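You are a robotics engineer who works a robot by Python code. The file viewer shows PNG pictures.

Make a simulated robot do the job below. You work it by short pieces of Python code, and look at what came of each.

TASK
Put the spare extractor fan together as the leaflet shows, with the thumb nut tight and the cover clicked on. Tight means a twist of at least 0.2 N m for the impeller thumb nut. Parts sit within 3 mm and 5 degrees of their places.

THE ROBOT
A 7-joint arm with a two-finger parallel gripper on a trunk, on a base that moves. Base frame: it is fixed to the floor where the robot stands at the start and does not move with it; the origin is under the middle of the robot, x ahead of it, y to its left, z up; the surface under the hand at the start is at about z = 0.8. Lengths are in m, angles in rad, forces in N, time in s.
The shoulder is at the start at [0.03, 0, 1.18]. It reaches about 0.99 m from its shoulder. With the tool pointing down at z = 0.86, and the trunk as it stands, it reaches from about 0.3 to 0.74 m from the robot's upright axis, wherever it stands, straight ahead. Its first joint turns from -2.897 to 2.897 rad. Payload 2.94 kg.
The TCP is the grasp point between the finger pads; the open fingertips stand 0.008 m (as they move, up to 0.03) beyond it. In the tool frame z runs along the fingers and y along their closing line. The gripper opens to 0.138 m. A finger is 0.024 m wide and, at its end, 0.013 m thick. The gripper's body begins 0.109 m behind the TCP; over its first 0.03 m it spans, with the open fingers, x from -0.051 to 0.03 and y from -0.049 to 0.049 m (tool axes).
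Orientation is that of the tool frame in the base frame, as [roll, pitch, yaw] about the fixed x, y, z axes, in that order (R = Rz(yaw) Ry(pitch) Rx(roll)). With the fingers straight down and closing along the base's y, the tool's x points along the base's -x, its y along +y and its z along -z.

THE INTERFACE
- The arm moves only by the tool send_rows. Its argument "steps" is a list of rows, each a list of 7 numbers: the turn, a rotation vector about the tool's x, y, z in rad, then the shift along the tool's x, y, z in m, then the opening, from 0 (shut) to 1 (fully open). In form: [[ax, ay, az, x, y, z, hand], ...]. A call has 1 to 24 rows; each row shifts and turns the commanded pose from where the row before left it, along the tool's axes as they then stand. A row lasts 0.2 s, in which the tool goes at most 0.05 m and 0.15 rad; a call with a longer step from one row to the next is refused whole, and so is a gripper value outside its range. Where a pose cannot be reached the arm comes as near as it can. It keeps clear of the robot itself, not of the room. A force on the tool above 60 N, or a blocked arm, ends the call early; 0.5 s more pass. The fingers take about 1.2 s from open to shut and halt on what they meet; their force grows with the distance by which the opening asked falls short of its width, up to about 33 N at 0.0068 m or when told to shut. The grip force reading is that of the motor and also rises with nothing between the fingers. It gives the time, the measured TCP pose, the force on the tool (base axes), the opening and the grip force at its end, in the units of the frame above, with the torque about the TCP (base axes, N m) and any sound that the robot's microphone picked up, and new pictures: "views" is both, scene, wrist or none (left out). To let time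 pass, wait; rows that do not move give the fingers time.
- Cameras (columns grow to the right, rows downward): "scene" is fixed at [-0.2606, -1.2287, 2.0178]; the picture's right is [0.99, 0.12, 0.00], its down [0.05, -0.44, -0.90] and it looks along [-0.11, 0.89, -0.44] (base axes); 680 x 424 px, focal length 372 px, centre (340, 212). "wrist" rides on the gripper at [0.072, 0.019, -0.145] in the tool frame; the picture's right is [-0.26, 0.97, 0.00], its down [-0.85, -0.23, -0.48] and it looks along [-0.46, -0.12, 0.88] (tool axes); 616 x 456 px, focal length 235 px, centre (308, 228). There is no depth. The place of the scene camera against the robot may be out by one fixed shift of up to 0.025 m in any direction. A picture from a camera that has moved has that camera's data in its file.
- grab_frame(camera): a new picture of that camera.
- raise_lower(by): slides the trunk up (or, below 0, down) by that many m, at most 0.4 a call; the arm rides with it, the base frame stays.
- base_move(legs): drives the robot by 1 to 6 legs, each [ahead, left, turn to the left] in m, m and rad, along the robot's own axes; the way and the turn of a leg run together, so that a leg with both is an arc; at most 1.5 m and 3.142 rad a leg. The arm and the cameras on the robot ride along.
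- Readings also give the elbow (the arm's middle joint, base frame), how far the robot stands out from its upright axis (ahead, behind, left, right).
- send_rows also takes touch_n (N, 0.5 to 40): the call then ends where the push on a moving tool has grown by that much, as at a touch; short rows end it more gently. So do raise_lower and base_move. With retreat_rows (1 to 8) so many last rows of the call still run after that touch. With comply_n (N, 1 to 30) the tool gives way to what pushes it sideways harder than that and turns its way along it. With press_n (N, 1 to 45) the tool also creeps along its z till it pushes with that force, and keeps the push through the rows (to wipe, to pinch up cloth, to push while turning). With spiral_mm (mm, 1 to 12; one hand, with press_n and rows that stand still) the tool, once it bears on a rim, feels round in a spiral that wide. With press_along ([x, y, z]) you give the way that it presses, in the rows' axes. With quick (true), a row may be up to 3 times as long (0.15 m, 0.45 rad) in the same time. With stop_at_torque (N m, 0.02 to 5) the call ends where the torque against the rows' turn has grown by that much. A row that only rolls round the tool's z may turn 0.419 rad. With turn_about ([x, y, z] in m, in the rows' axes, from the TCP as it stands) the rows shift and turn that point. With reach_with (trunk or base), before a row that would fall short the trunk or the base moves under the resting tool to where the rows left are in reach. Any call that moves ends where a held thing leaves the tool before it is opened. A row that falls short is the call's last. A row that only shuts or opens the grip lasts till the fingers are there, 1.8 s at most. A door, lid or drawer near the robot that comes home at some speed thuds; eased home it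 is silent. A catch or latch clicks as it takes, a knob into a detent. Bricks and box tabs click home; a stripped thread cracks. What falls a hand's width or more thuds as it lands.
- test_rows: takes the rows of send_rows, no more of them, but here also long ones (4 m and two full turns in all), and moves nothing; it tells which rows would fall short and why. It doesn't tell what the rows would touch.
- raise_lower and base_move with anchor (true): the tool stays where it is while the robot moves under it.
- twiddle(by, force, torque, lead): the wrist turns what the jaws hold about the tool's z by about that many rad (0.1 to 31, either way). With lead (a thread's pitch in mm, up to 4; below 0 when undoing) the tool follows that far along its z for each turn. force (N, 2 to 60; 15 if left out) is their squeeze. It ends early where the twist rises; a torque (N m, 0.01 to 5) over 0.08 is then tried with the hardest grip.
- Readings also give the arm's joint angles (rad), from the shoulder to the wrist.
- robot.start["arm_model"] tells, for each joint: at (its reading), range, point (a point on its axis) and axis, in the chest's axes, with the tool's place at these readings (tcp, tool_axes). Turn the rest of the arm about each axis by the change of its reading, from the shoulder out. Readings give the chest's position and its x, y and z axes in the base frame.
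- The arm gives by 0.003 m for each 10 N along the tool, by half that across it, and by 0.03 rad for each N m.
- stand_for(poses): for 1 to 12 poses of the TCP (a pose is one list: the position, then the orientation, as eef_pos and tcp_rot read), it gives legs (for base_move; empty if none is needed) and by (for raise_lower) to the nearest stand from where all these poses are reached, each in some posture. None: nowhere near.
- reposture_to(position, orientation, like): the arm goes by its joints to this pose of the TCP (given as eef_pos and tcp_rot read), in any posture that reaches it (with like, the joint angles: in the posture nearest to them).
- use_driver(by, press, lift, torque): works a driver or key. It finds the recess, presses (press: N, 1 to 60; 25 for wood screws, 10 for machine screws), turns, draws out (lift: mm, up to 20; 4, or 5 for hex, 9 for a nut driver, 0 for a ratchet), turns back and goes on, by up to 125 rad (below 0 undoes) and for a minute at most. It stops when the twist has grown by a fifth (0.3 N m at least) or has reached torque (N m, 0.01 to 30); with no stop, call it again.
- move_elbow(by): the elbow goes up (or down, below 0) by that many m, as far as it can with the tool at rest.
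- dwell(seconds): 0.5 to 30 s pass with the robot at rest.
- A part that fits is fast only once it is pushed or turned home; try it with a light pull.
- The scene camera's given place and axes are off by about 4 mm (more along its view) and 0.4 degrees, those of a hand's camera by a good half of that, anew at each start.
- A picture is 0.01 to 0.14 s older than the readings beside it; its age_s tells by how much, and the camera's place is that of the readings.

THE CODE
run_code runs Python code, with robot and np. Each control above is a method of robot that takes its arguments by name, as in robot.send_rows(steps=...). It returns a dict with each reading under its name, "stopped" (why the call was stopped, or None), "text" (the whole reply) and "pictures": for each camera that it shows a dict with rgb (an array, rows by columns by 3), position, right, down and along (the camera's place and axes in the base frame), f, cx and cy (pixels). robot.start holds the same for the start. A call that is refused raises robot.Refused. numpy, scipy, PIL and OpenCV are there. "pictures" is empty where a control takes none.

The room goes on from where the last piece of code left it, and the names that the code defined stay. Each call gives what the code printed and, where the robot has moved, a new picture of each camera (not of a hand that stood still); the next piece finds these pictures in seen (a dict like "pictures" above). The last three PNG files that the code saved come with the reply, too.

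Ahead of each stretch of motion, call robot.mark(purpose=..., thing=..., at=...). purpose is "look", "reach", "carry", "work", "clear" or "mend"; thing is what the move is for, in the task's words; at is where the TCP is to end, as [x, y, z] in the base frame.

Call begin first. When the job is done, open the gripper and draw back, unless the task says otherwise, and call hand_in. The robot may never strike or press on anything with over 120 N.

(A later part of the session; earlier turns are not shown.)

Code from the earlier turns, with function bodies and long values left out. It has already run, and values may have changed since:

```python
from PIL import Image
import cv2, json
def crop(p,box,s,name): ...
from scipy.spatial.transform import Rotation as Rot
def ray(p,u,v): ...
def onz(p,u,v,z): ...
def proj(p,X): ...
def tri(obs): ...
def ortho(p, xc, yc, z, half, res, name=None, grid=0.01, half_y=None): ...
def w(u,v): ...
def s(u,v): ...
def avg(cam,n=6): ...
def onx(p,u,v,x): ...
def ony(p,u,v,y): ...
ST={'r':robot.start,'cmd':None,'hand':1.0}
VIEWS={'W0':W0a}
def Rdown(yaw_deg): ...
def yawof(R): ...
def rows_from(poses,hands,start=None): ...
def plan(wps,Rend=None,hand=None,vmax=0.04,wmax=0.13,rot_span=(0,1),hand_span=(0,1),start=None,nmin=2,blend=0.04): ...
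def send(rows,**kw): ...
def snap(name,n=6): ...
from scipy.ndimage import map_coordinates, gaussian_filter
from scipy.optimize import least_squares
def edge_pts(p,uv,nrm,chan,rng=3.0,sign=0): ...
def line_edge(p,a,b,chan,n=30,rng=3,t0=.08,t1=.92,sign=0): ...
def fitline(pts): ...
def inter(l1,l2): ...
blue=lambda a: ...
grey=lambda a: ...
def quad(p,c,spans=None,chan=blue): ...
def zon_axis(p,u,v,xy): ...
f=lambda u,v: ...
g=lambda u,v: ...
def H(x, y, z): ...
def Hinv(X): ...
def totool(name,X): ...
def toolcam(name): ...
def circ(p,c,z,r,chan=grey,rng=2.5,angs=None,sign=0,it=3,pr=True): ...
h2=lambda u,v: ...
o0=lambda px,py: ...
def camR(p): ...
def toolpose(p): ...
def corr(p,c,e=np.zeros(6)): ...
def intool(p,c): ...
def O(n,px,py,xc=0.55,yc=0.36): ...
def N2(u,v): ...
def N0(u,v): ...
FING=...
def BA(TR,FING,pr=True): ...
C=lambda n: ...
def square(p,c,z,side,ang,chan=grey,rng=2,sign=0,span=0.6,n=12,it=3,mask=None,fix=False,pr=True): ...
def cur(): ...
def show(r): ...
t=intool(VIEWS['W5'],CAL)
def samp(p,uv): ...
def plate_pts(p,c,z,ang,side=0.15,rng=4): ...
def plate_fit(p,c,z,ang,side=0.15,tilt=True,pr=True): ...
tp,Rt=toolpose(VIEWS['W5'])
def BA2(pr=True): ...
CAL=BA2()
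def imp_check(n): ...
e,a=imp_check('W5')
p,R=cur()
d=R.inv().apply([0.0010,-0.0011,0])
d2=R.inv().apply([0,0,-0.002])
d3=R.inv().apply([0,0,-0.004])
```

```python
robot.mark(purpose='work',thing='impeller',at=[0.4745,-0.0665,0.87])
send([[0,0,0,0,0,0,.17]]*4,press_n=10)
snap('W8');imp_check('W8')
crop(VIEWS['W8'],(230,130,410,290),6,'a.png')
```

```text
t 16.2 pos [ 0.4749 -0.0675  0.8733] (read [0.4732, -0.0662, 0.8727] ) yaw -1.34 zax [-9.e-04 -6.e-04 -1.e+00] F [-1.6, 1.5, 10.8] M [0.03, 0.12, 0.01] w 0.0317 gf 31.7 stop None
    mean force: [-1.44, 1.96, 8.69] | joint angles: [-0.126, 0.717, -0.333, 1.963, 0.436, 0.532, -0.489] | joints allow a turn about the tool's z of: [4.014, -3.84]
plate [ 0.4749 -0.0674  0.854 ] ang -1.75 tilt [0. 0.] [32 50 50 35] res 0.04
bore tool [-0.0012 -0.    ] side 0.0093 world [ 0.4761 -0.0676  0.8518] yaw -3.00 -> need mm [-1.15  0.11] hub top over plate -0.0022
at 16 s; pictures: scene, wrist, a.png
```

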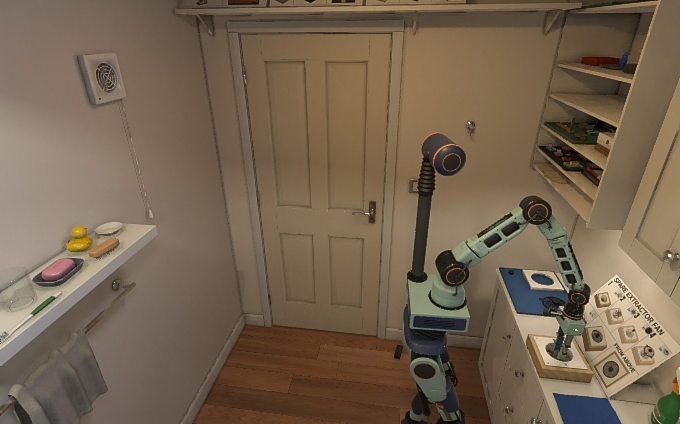

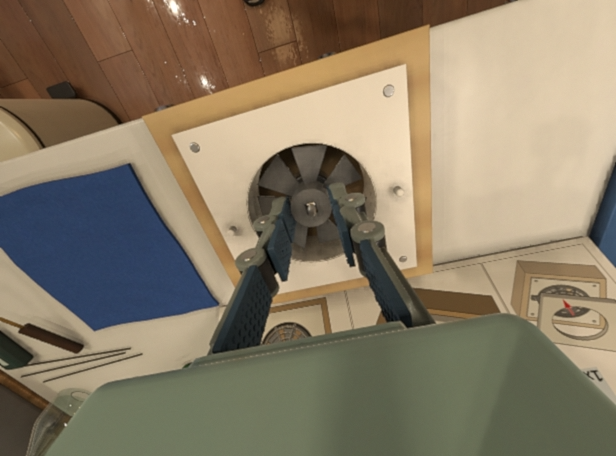

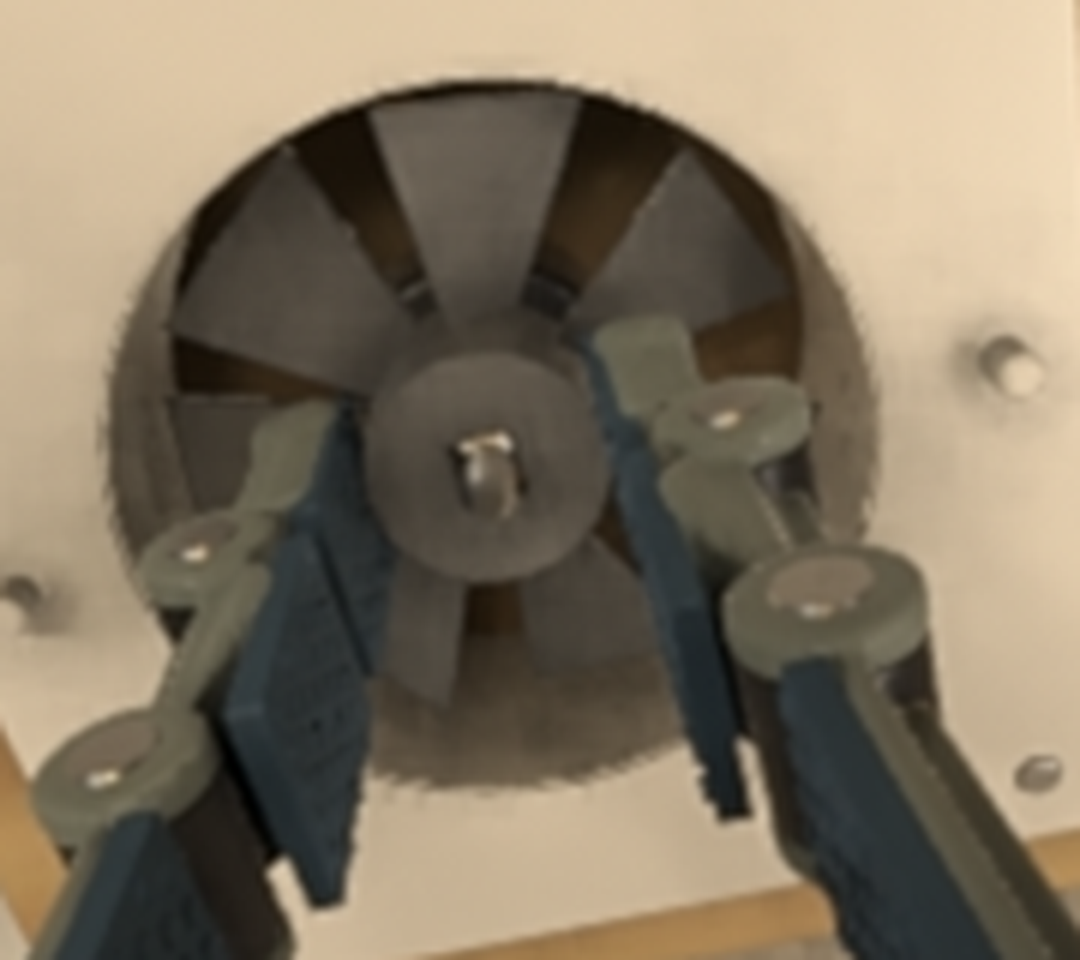

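```python
p=C('W8');a=plate_fit(p,(0.4745,-0.066),0.854,-2,tilt=False)
for z in (0.848,0.850,0.852,0.854):
    c,r=circ(p,a[:2],z,0.016,chan=blue,angs=np.r_[-60:60:4,140:220:4],pr=False);print(round(z-a[2],4),np.round((c-a[:2])*1e3,2),round(2*r,4))
p1=C('W1');a1=plate_fit(p1,(0.4745,-0.066),0.854,-2,tilt=False)
for z in (0.824,0.826,0.828,0.830):
    c,r=circ(p1,a1[:2],z,0.019,chan=lambda a:a[...,0]-a[...,2],angs=np.r_[-20:50:4,-160:-70:4],pr=False,sign=1);print('motor',round(z-a1[2],4),np.round((c-a1[:2])*1e3,2),round(2*r,4))
def overlay(p,box,s,curves,name):
    im=np.array(crop(p,box,s,name)); im=np.clip((im/255.)**0.6*255,0,255).astype(np.uint8)
    for X,col in curves:
        for u in (proj(p,X)+.5-box[:2])*s: cv2.circle(im,(int(u[0]),int(u[1])),1,col,-1)
    Image.fromarray(im).save(name)
def ring(c,z,r,n=90):
    t=np.linspace(0,2*np.pi,n,endpoint=False);return np.stack([c[0]+r*np.cos(t),c[1]+r*np.sin(t),np.full(n,z)],1)
def sq(c,z,s,ang,n=12):
    t=np.linspace(-1,1,n);L=np.concatenate([np.c_[t,0*t+1],np.c_[t,0*t-1],np.c_[0*t+1,t],np.c_[0*t-1,t]])*s/2
    return Rot.from_euler('z',ang).apply(np.c_[L,0*L[:,0]])+[c[0],c[1],z]
overlay(p,(280,165,345,235),14,[(ring(a,a[2]-.0022,.016),(255,0,0)),(ring(a,a[2]-.0272,.016),(0,255,0)),(ring(a,a[2]-.0272,.019),(0,255,255)),(sq(a,a[2]-.0022,.0084,a[3]),(255,0,0)),(ring(a,a[2]+.0047,.003,24),(255,255,0))],'a.png')
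overlay(p1,(190,170,260,240),14,[(ring(a1,a1[2]-.0272,.019),(0,255,255)),(sq(a1,a1[2]-.0032,.008,a[3]),(255,0,0)),(sq(a1,a1[2]-.0272,.008,a[3]),(0,255,0)),(ring(a1,a1[2]+.0047,.003,24),(255,255,0))],'b.png')
```

```text
plate [ 0.4749 -0.0674  0.854 ] ang -1.75 tilt [0. 0.] [32 50 50 35] res 0.04
-0.006 [ 1.2  -0.59] 0.0322
-0.004 [ 0.35 -0.36] 0.0319
-0.002 [-0.5  -0.14] 0.0315
0.0 [-1.35  0.09] 0.0311
plate [ 0.4759 -0.0669  0.8536] ang -1.73 tilt [-0.  0.] [39 50 50 39] res 0.03
motor -0.0296 [ 0.22 -0.88] 0.0419
motor -0.0276 [-0.34  0.05] 0.0415
motor -0.0256 [-0.92  1.  ] 0.0411
motor -0.0236 [-1.49  1.93] 0.0407
at 16 s; pictures: a.png, b.png
```

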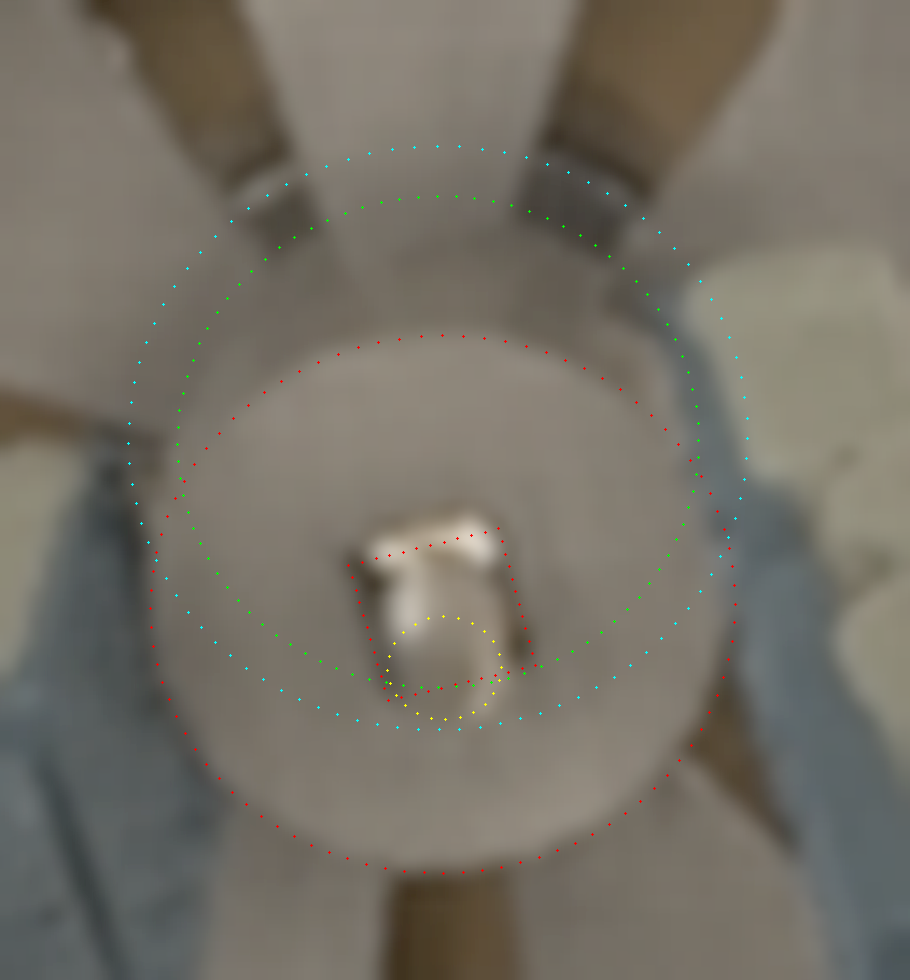

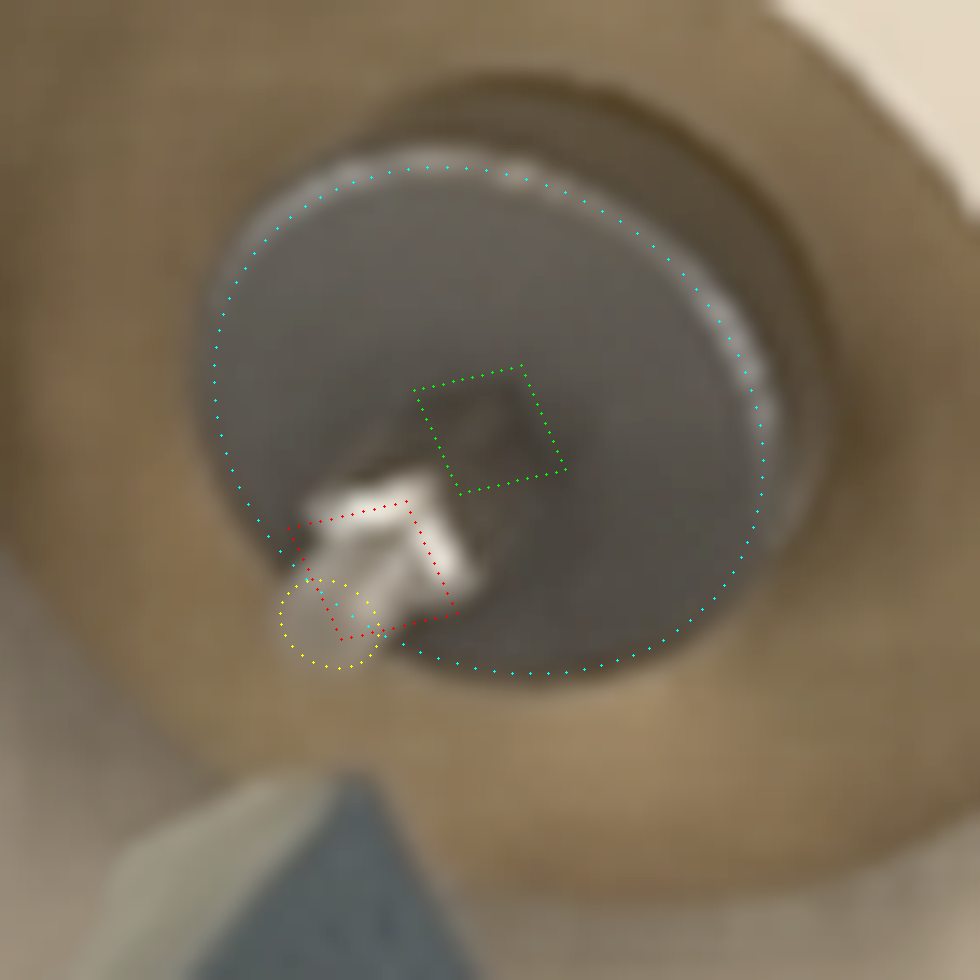

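```python
def ortho2(p,xc,yc,z,half,res,gamma=0.6,grid=0.01):
    q=dict(p);q['rgb']=np.clip((p['rgb']/255.)**gamma*255*1.2,0,255).astype(np.uint8);return ortho(q,xc,yc,z,half,res,None,grid)
ims=[ortho2(C(n),0.472,0.537,0.82,0.03,0.0001) for n in('W0','W2','W3','W4')]
Image.fromarray(np.vstack([np.hstack(ims[:2]),np.hstack(ims[2:])])).save('a.png')
```

```text
at 16 s; pictures: a.png
```

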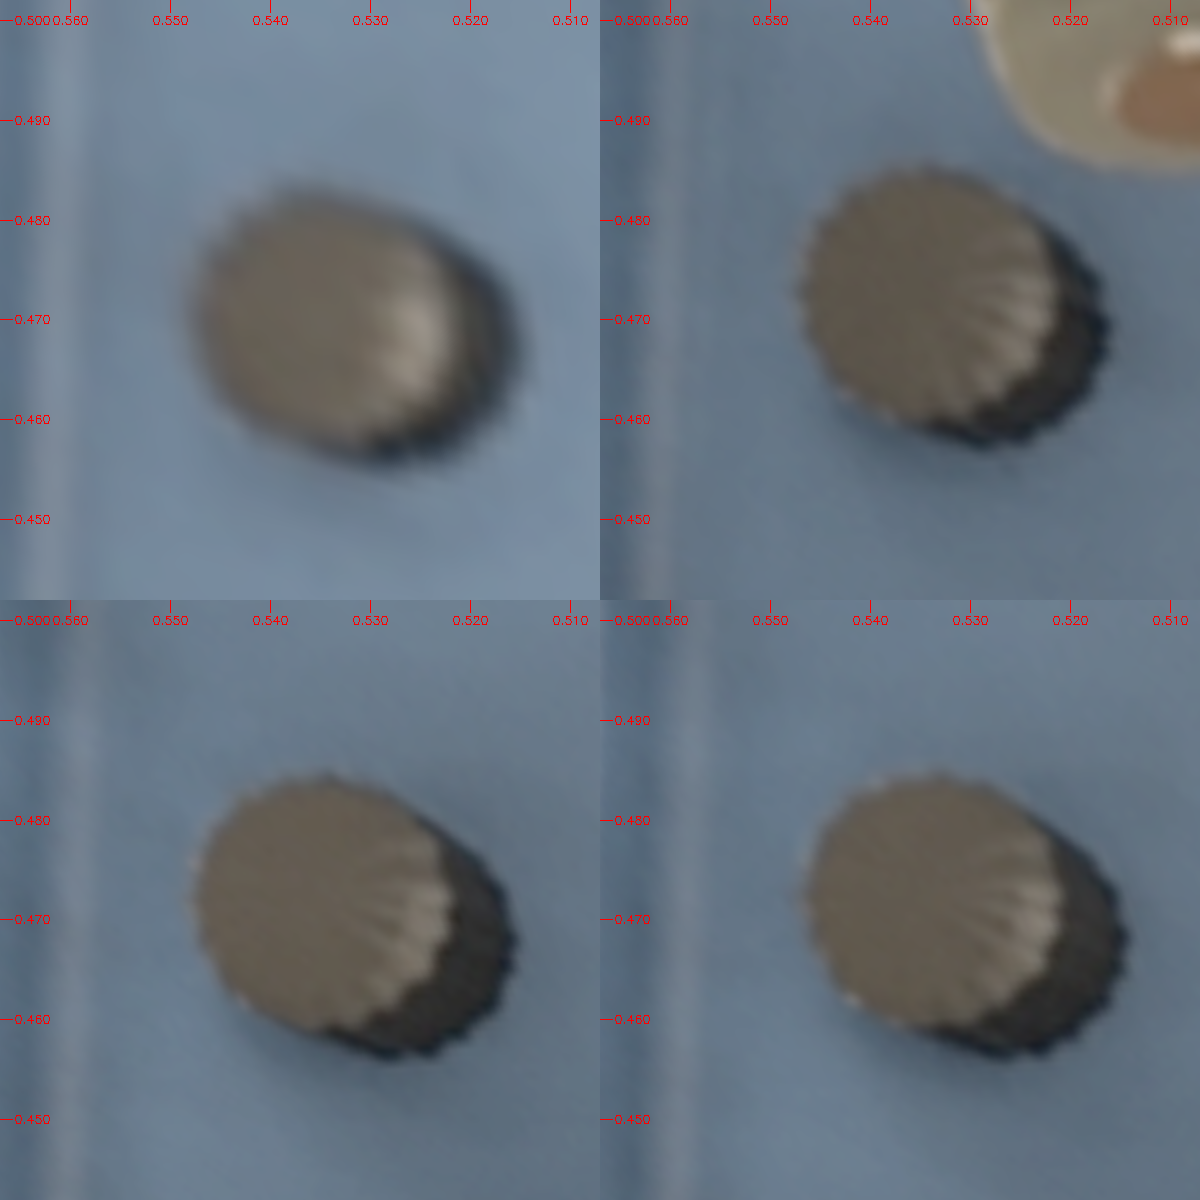

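```python
robot.mark(purpose='clear',thing='impeller',at=[0.4745,-0.0665,0.92])
send([[0,0,0,0,0,-0.003,.22],[0,0,0,0,0,0,.32]])
tgt=(0.474,0.538,0.872)
robot.mark(purpose='reach',thing='thumb nut',at=[0.474,0.538,0.836])
rows=plan([(0.4745,-0.067,0.935),(0.474,0.52,0.915),tgt],Rdown(20),hand=0.32,vmax=0.045,rot_span=(0.15,0.9),blend=0.05)
print(len(rows),robot.test_rows(steps=rows)['text']);send(rows)
snap('W9');p=C('W9')
ims=[ortho2(p,0.472,0.537,z,0.03,0.0001) for z in(0.814,0.82)]
Image.fromarray(np.hstack(ims)).save('a.png')
```

```text
t 16.8 pos [ 0.4748 -0.0669  0.8723] (read [0.475, -0.0663, 0.8727] ) yaw -1.30 zax [-7.e-04 -5.e-04 -1.e+00] F [-0.4, 0.5, 0.5] M [-0.01, 0.03, 0.01] w 0.0446 gf 0.0 stop None
    joint angles: [-0.124, 0.717, -0.332, 1.965, 0.436, 0.529, -0.489] | joints allow a turn about the tool's z of: [4.014, -3.84]
17 every row is in reach
t 20.7 pos [0.4728 0.5389 0.8712] (read [0.4735, 0.5381, 0.8711] ) yaw 19.93 zax [-5.e-03  2.e-04 -1.e+00] F [-0.6, -0.2, 0.3] M [0.01, 0.0, 0.01] w 0.0446 gf 0.1 stop None
    joint angles: [-0.956, 1.342, -0.271, 0.592, 0.284, 1.232, 0.45] | joints allow a turn about the tool's z of: [2.618, -3.665]
at 21 s; pictures: scene, wrist, a.png
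```

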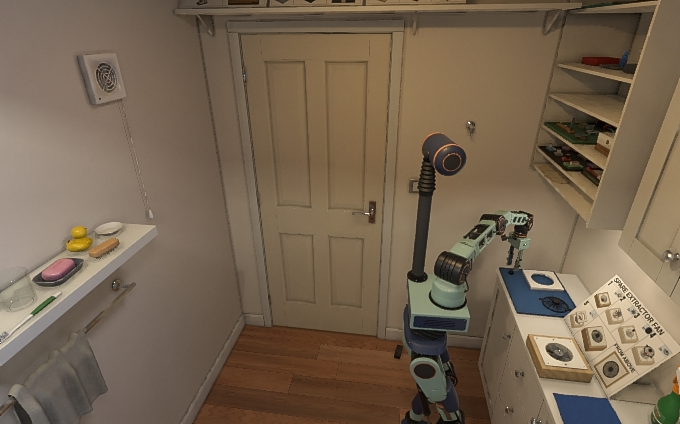

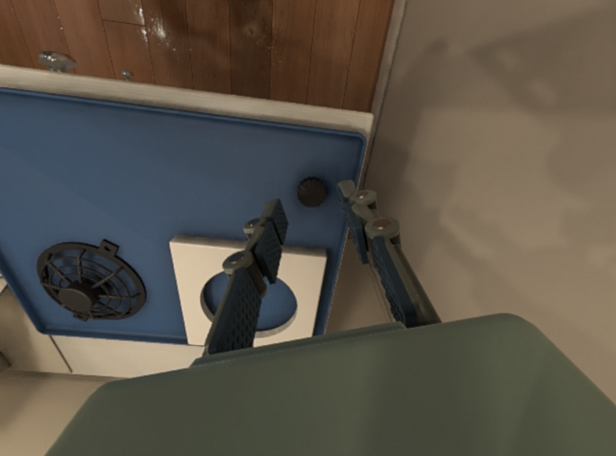

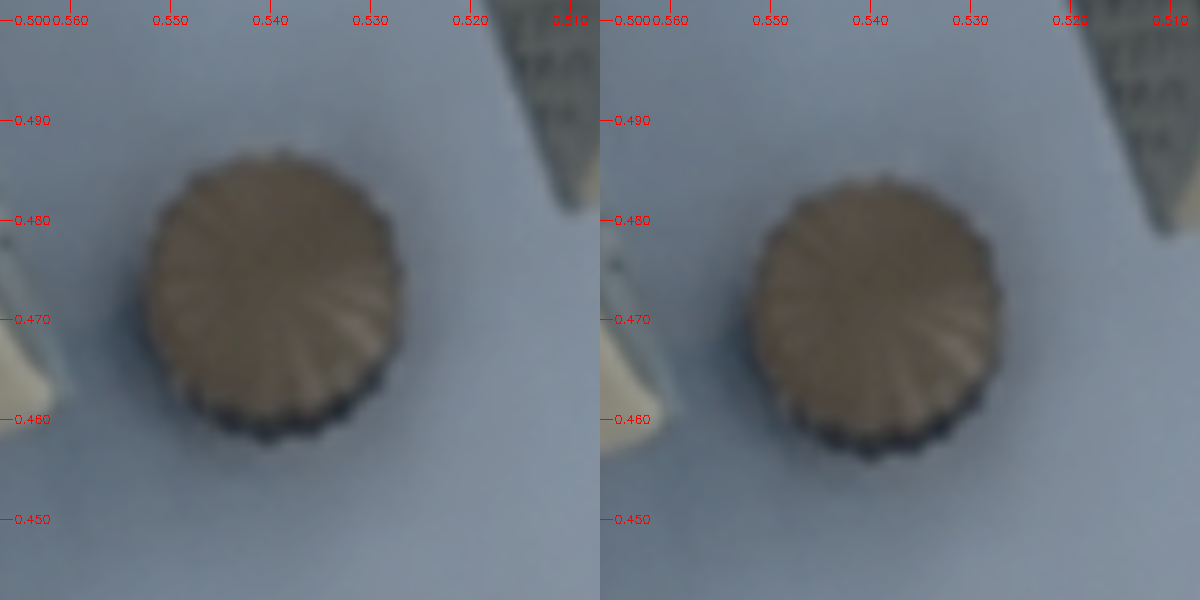

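```python
tgt=(0.4743,0.5394,0.8355)
robot.mark(purpose='reach',thing='thumb nut',at=list(tgt))
rows=plan([(0.4743,0.5394,0.855),tgt],Rdown(20),hand=0.29,vmax=0.012,blend=0.02)
print(len(rows),robot.test_rows(steps=rows)['text']);r=send(rows)
snap('W10');p=C('W10')
Image.fromarray(ortho2(p,0.474,0.539,0.813,0.04,0.0001)).save('a.png')
crop(p,(250,150,390,270),7,'b.png')
```

```text
5 every row is in reach
t 22.1 pos [0.4756 0.5383 0.8349] (read [0.4756, 0.5389, 0.8354] ) yaw 19.83 zax [ 0.0058  0.0013 -1.    ] F [0.4, 0.1, -0.6] M [0.0, -0.03, 0.0] w 0.0402 gf 0.1 stop None
    joint angles: [-0.953, 1.408, -0.265, 0.564, 0.281, 1.185, 0.454] | joints allow a turn about the tool's z of: [2.618, -3.665]
at 22 s; pictures: scene, wrist, a.png, b.png
```

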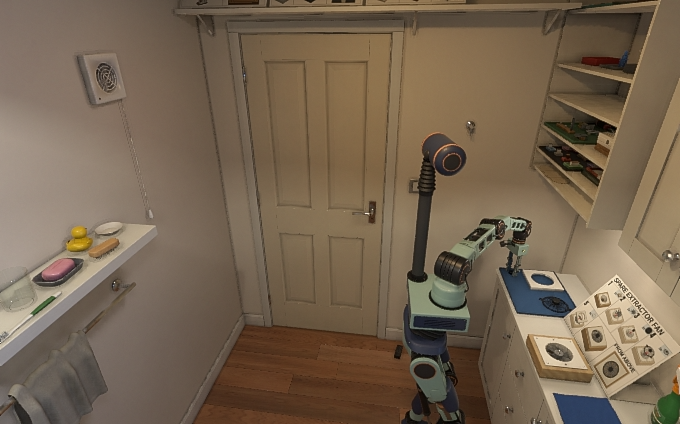

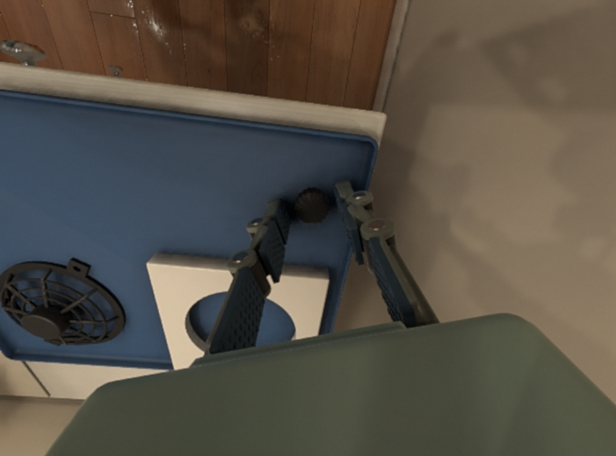

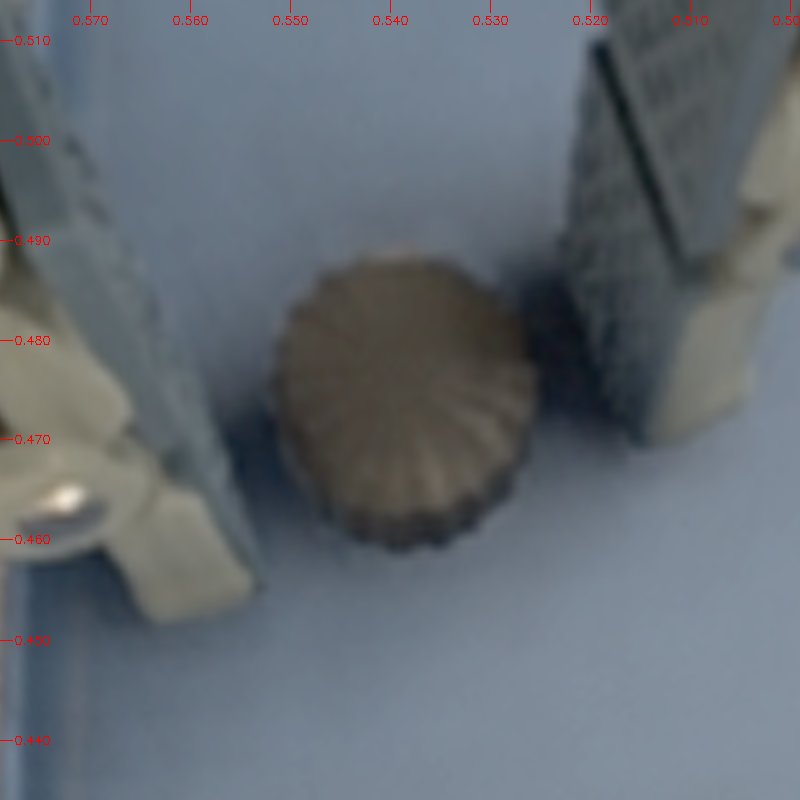

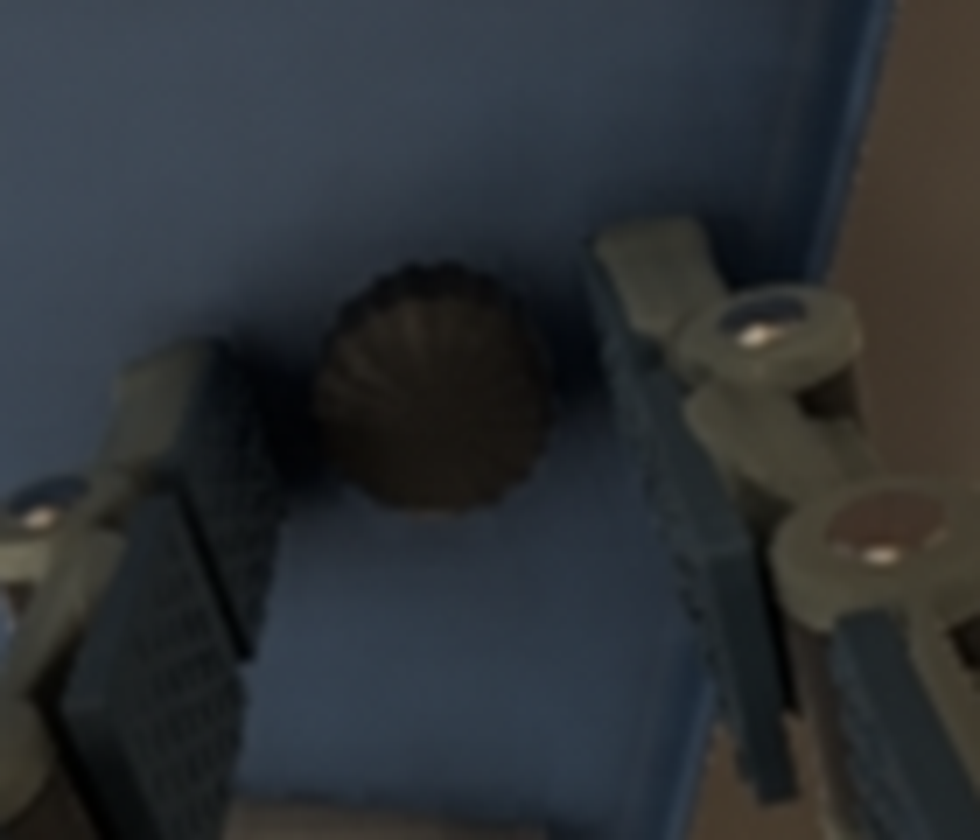

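```python
send([[0,0,0,0,0,0,0.13]])
tgt=(0.4755,-0.0668,0.899)
robot.mark(purpose='carry',thing='thumb nut',at=[0.4748,-0.0668,0.889])
rows=plan([(0.475,0.53,0.915),(0.4755,-0.055,0.93),tgt],Rdown(0),vmax=0.045,rot_span=(0.15,0.9),blend=0.05)
print(len(rows),robot.test_rows(steps=rows)['text']);send(rows)
snap('W11');p=C('W11');a=plate_fit(p,(0.4745,-0.066),0.854,-2,tilt=False)
t=intool(VIEWS['W11'],CAL)
crop(p,(250,150,390,270),7,'b.png')
tp,Rt=toolpose(VIEWS['W11'])
Image.fromarray(ortho2(p,tp[0],tp[1],tp[2]-0.022,0.03,0.00006)).save('a.png')
```

```text
t 23.1 pos [0.4755 0.5384 0.835 ] (read [0.4755, 0.5389, 0.8355] ) yaw 19.83 zax [ 0.0058  0.0015 -1.    ] F [-0.3, 0.0, -0.6] M [-0.02, -0.02, 0.03] w 0.0267 gf 32.6 stop None
    mean force: [0.27, -0.06, 0.11] | joint angles: [-0.953, 1.407, -0.265, 0.565, 0.281, 1.183, 0.454] | joints allow a turn about the tool's z of: [2.618, -3.665]
17 every row is in reach
t 26.9 pos [ 0.4759 -0.066   0.9017] (read [0.4751, -0.0676, 0.9023] ) yaw 0.24 zax [-0.005  -0.0046 -1.    ] F [-1.1, 0.3, -0.2] M [-0.02, 0.02, -0.04] w 0.0267 gf 31.9 stop None
    joint angles: [-0.145, 0.656, -0.358, 1.963, 0.384, 0.592, -0.469] | joints allow a turn about the tool's z of: [4.014, -3.665]
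plate [ 0.4746 -0.0654  0.8545] ang -1.64 tilt [-0.  0.] [23 50 50 40] res 0.04
at 27 s; pictures: scene, wrist, b.png, a.png
```

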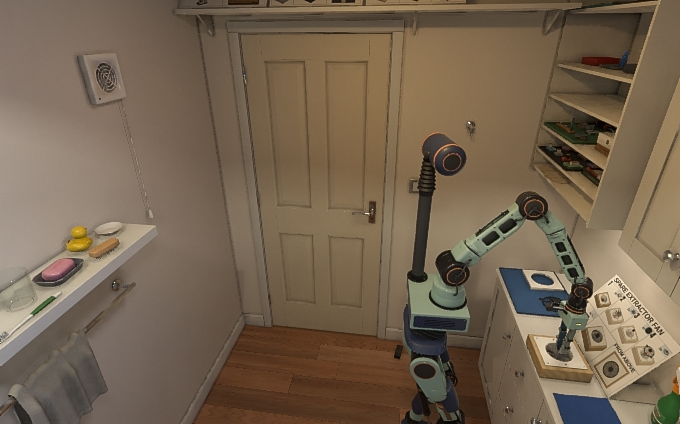

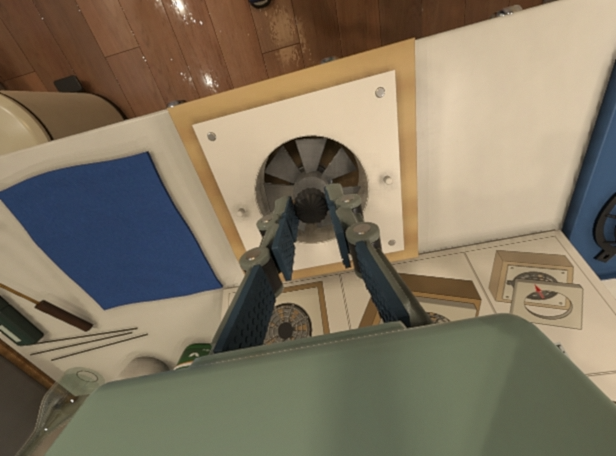

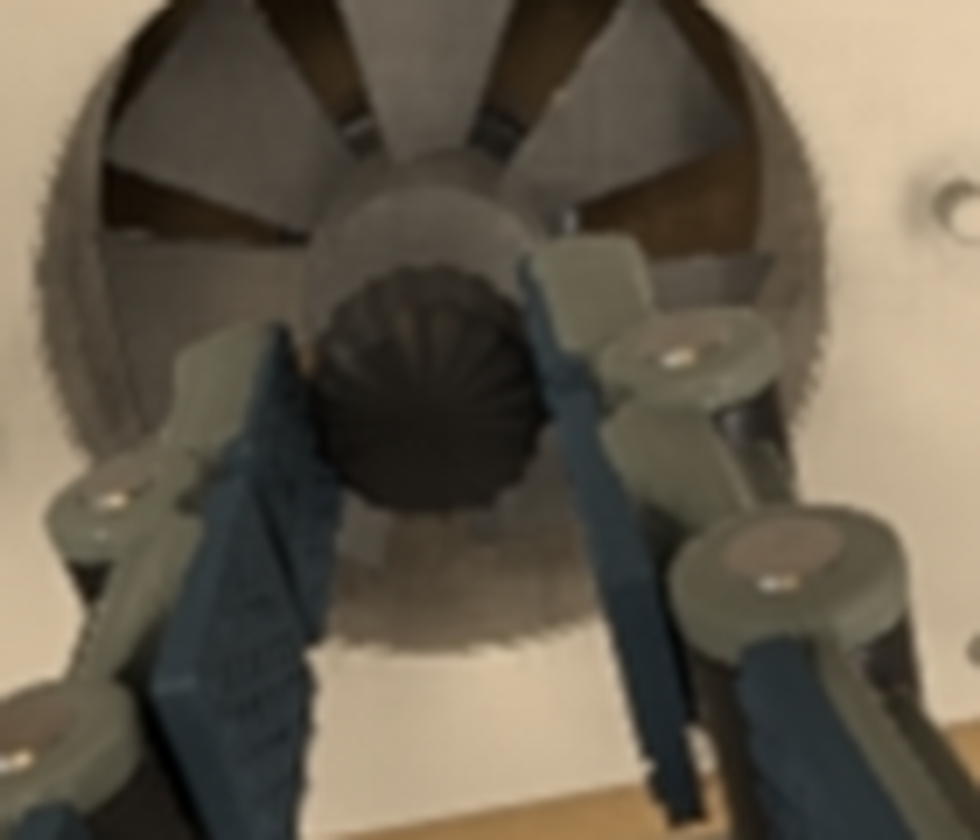

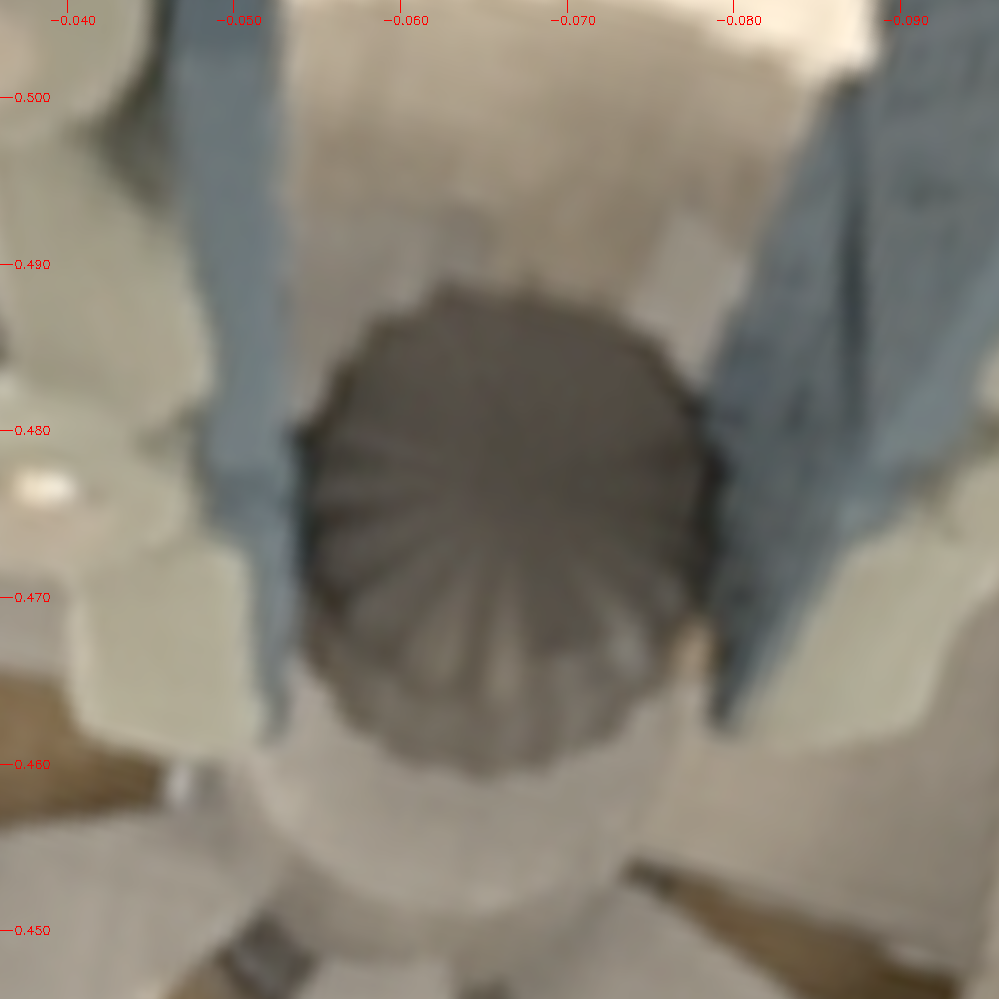

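```python
def nut_check(n,zt=0.022):
    p=C(n);a=plate_fit(p,(0.4745,-0.066),0.854,-2,tilt=False)
    tp,Rt=toolpose(VIEWS[n]);t=intool(VIEWS[n],CAL)
    c,r=circ(t,(0,0),zt,0.013,chan=grey,angs=np.r_[125:235:3],sign=1,pr=False)
    B=tp+Rt.apply([*c,zt]);print('nut tool',np.round(c,4),'r %.4f'%r,'axis in tool',np.round(Rt.inv().apply(np.r_[a[:2],tp[2]-0.03]-tp),4),'TCP over plate %.4f'%(tp[2]-a[2]))
    return a
nut_check('W11')
p,R=cur()
d=R.inv().apply([-0.0015,0.0009,-0.004]);d2=R.inv().apply([0,0,-0.004]);d3=R.inv().apply([0,0,-0.002])
send([[0,0,0,*d,.13],[0,0,0,*d2,.13]]+[[0,0,0,*d3,.13]]*6,touch_n=3)
snap('W12');nut_check('W12')
crop(VIEWS['W12'],(250,150,390,270),7,'b.png')
```

```text
plate [ 0.4746 -0.0654  0.8545] ang -1.64 tilt [-0.  0.] [23 50 50 40] res 0.04
nut tool [ 0.0004 -0.0003] r 0.0134 axis in tool [0.0011 0.0007 0.03  ] TCP over plate 0.0473
t 28.2 pos [ 0.4748 -0.0667  0.8929] (read [0.4754, -0.0652, 0.8939] ) yaw 0.14 zax [-0.0057 -0.0049 -1.    ] F [0.7, -0.6, -0.6] M [-0.01, 0.02, -0.01] w 0.0267 gf 32.8 stop stopped in row 4: the force on the tool changed by as much as was asked; the commanded pose now lies on the row's line, as far along as the tool got
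    joint angles: [-0.138, 0.67, -0.346, 1.963, 0.391, 0.574, -0.473] | joints allow a turn about the tool's z of: [4.014, -3.665] | stopped in row 4: the force on the tool changed by as much as was asked; the commanded pose now lies on the row's line, as far along as the tool got
plate [ 0.4739 -0.067   0.8533] ang -1.74 tilt [-0.  0.] [25 50 50 39] res 0.05
nut tool [-0.0019 -0.0006] r 0.0118 axis in tool [ 0.0007 -0.0001  0.03  ] TCP over plate 0.0396
at 28 s; pictures: scene, wrist, b.png
```

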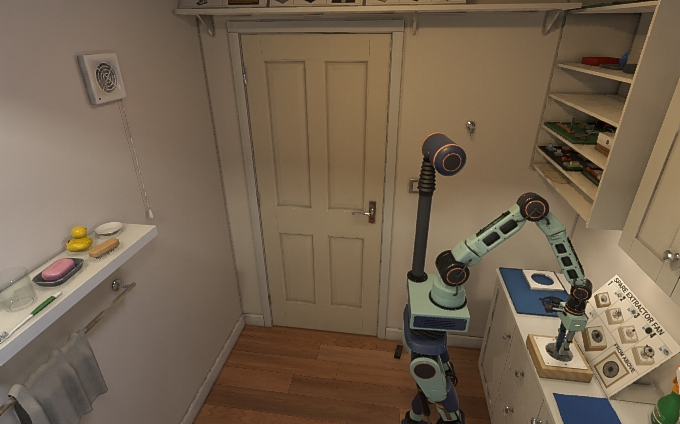

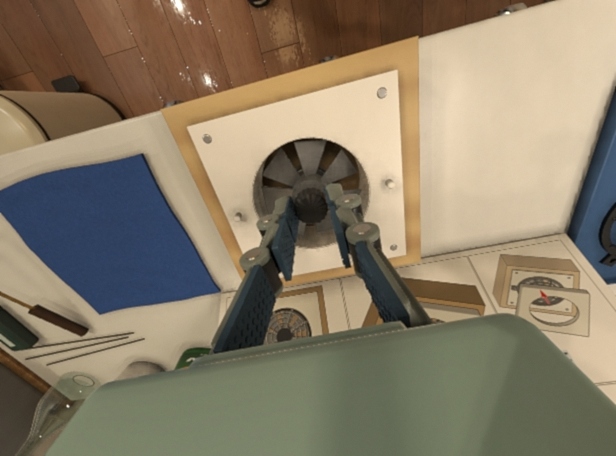

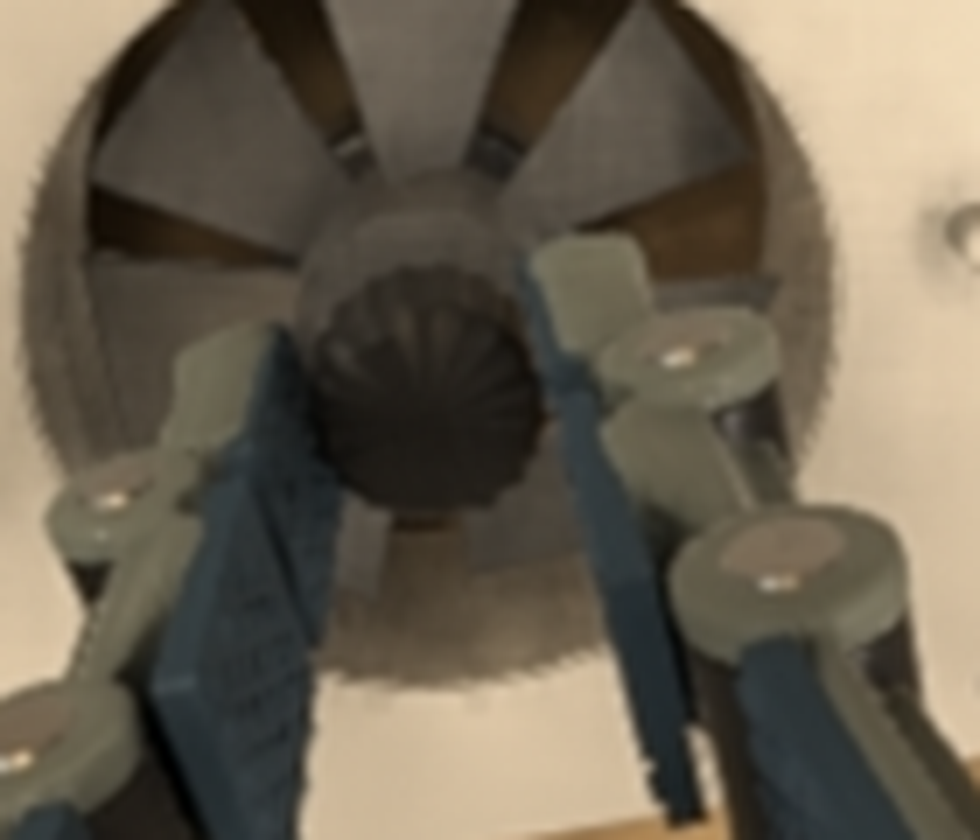

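```python
robot.mark(purpose='work',thing='thumb nut',at=[0.4745,-0.0668,0.884])
send([[0,0,0,0.0006,0,0,.13]]+[[0,0,0,0,0,0,.13]]*3,press_n=5)
snap('W13');nut_check('W13')
crop(VIEWS['W13'],(250,150,390,270),7,'b.png')
```

```text
t 29.3 pos [ 0.4752 -0.0658  0.8869] (read [0.4744, -0.065, 0.8858] ) yaw 0.08 zax [-0.0057 -0.0051 -1.    ] F [-2.6, 0.5, 0.8] M [0.03, 0.08, 0.02] w 0.0267 gf 31.9 stop None
    mean force: [-0.73, 0.43, 0.0] | joint angles: [-0.131, 0.686, -0.339, 1.963, 0.396, 0.562, -0.478] | joints allow a turn about the tool's z of: [4.014, -3.84]
plate [ 0.4751 -0.0664  0.8538] ang -1.81 tilt [-0.  0.] [27 50 50 38] res 0.04
nut tool [ 0.0012 -0.0002] r 0.0139 axis in tool [-0.0001 -0.0004  0.03  ] TCP over plate 0.0331
at 29 s; pictures: scene, wrist, b.png
```

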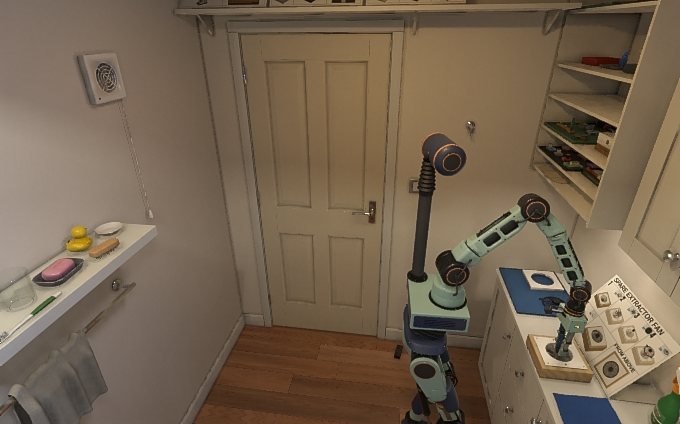

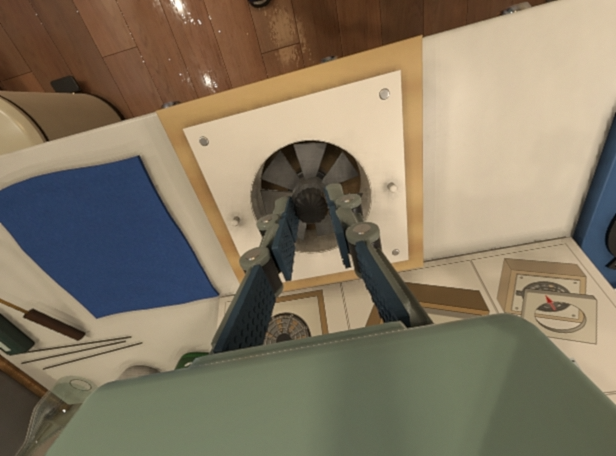

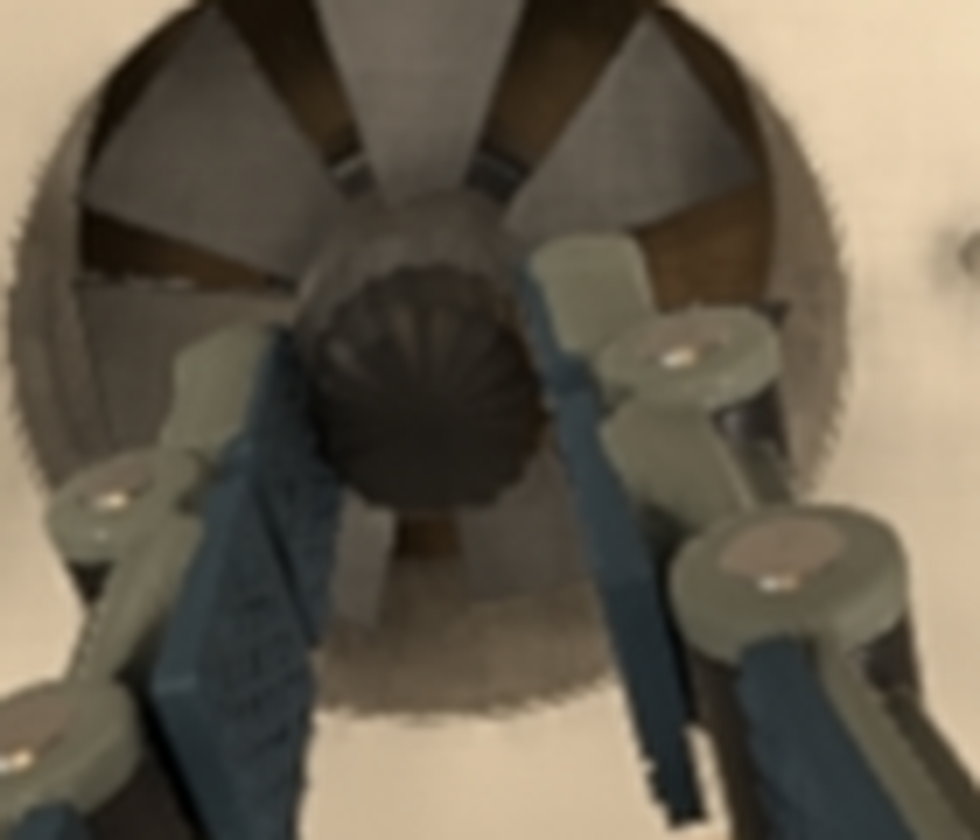

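```python
send([[0,0,0,0.0003,-0.0001,0,.13],[0,0,0,0,0,0,.13]]+[[0,0,0.15,0,0,0,.13]]+[[0,0,0.3,0,0,0,.13]]*8+[[0,0,0.15,0,0,0,.13]],press_n=5,stop_at_torque=0.2)
snap('W14')
a=plate_fit(C('W14'),(0.4745,-0.066),0.854,-2,tilt=False);tp,Rt=toolpose(VIEWS['W14']);print(tp-a[:3])
crop(VIEWS['W14'],(250,150,390,270),7,'b.png')
```

```text
t 32.1 pos [ 0.4748 -0.0667  0.8856] (read [0.4739, -0.0669, 0.8864] ) yaw -154.50 zax [-0.0021  0.0026 -1.    ] F [-2.5, -0.3, 1.4] M [-0.09, 0.06, -0.02] w 0.0267 gf 32.4 stop None
    joint angles: [-0.534, 0.888, -0.874, 1.965, 0.984, 0.796, 1.768] | joints allow a turn about the tool's z of: [1.396, -6.283]
plate [ 0.4746 -0.0662  0.8528] ang -1.97 tilt [ 0. -0.] [50 50 33 36] res 0.06
[ 0.00025076 -0.00048654  0.0328162 ]
at 32 s; pictures: scene, wrist, b.png
```

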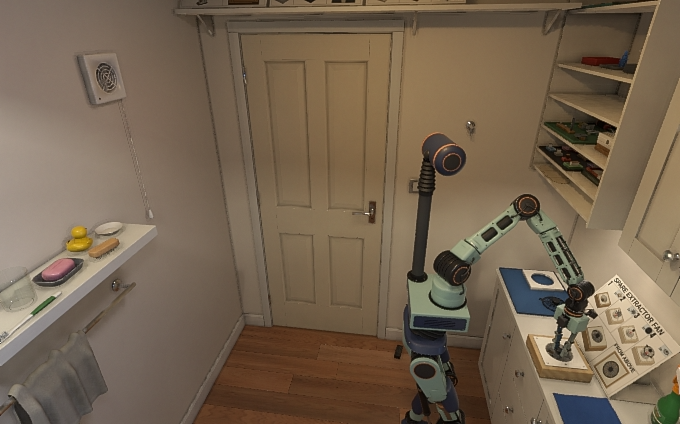

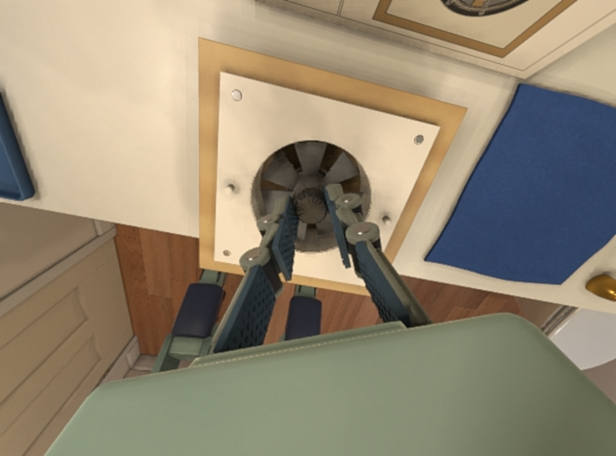

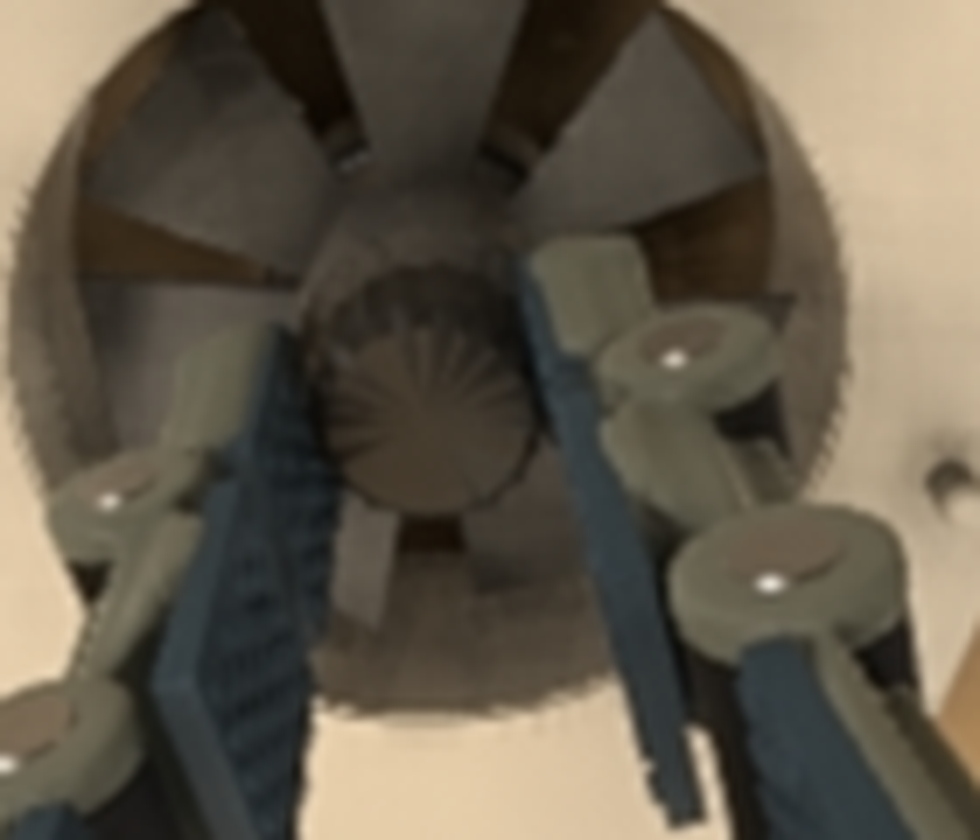

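```python
robot.mark(purpose='work',thing='thumb nut',at=[0.4747,-0.0665,0.883])
r=robot.twiddle(by=25,lead=1.0,torque=0.28);show(r);ST['hand']=r['gripper_width']/0.138
snap('W15')
a=plate_fit(C('W15'),(0.4745,-0.066),0.854,-2,tilt=False);tp,Rt=toolpose(VIEWS['W15']);print(tp-a[:3])
crop(VIEWS['W15'],(250,150,390,270),7,'b.png')
```

```text
t 95.2 pos [ 0.4739 -0.0665  0.8823] (read [0.4749, -0.0668, 0.8823] ) yaw 145.04 zax [ 0.0062  0.0129 -0.9999] F [-0.1, -0.3, 0.4] M [-0.01, 0.0, 0.0] w 0.0403 gf 0.1 stop None
    mean force: [-0.29, -0.14, -0.12] | joint angles: [-0.494, 0.866, -0.824, 1.972, 0.974, 0.759, 2.82] | fingers rolled: 19.897 | strokes: 7
plate [ 0.4733 -0.0652  0.8534] ang -1.77 tilt [0. 0.] [50 33 37 50] res 0.03
[ 0.00062061 -0.00131163  0.02899284]
at 95 s; pictures: scene, wrist, b.png
```

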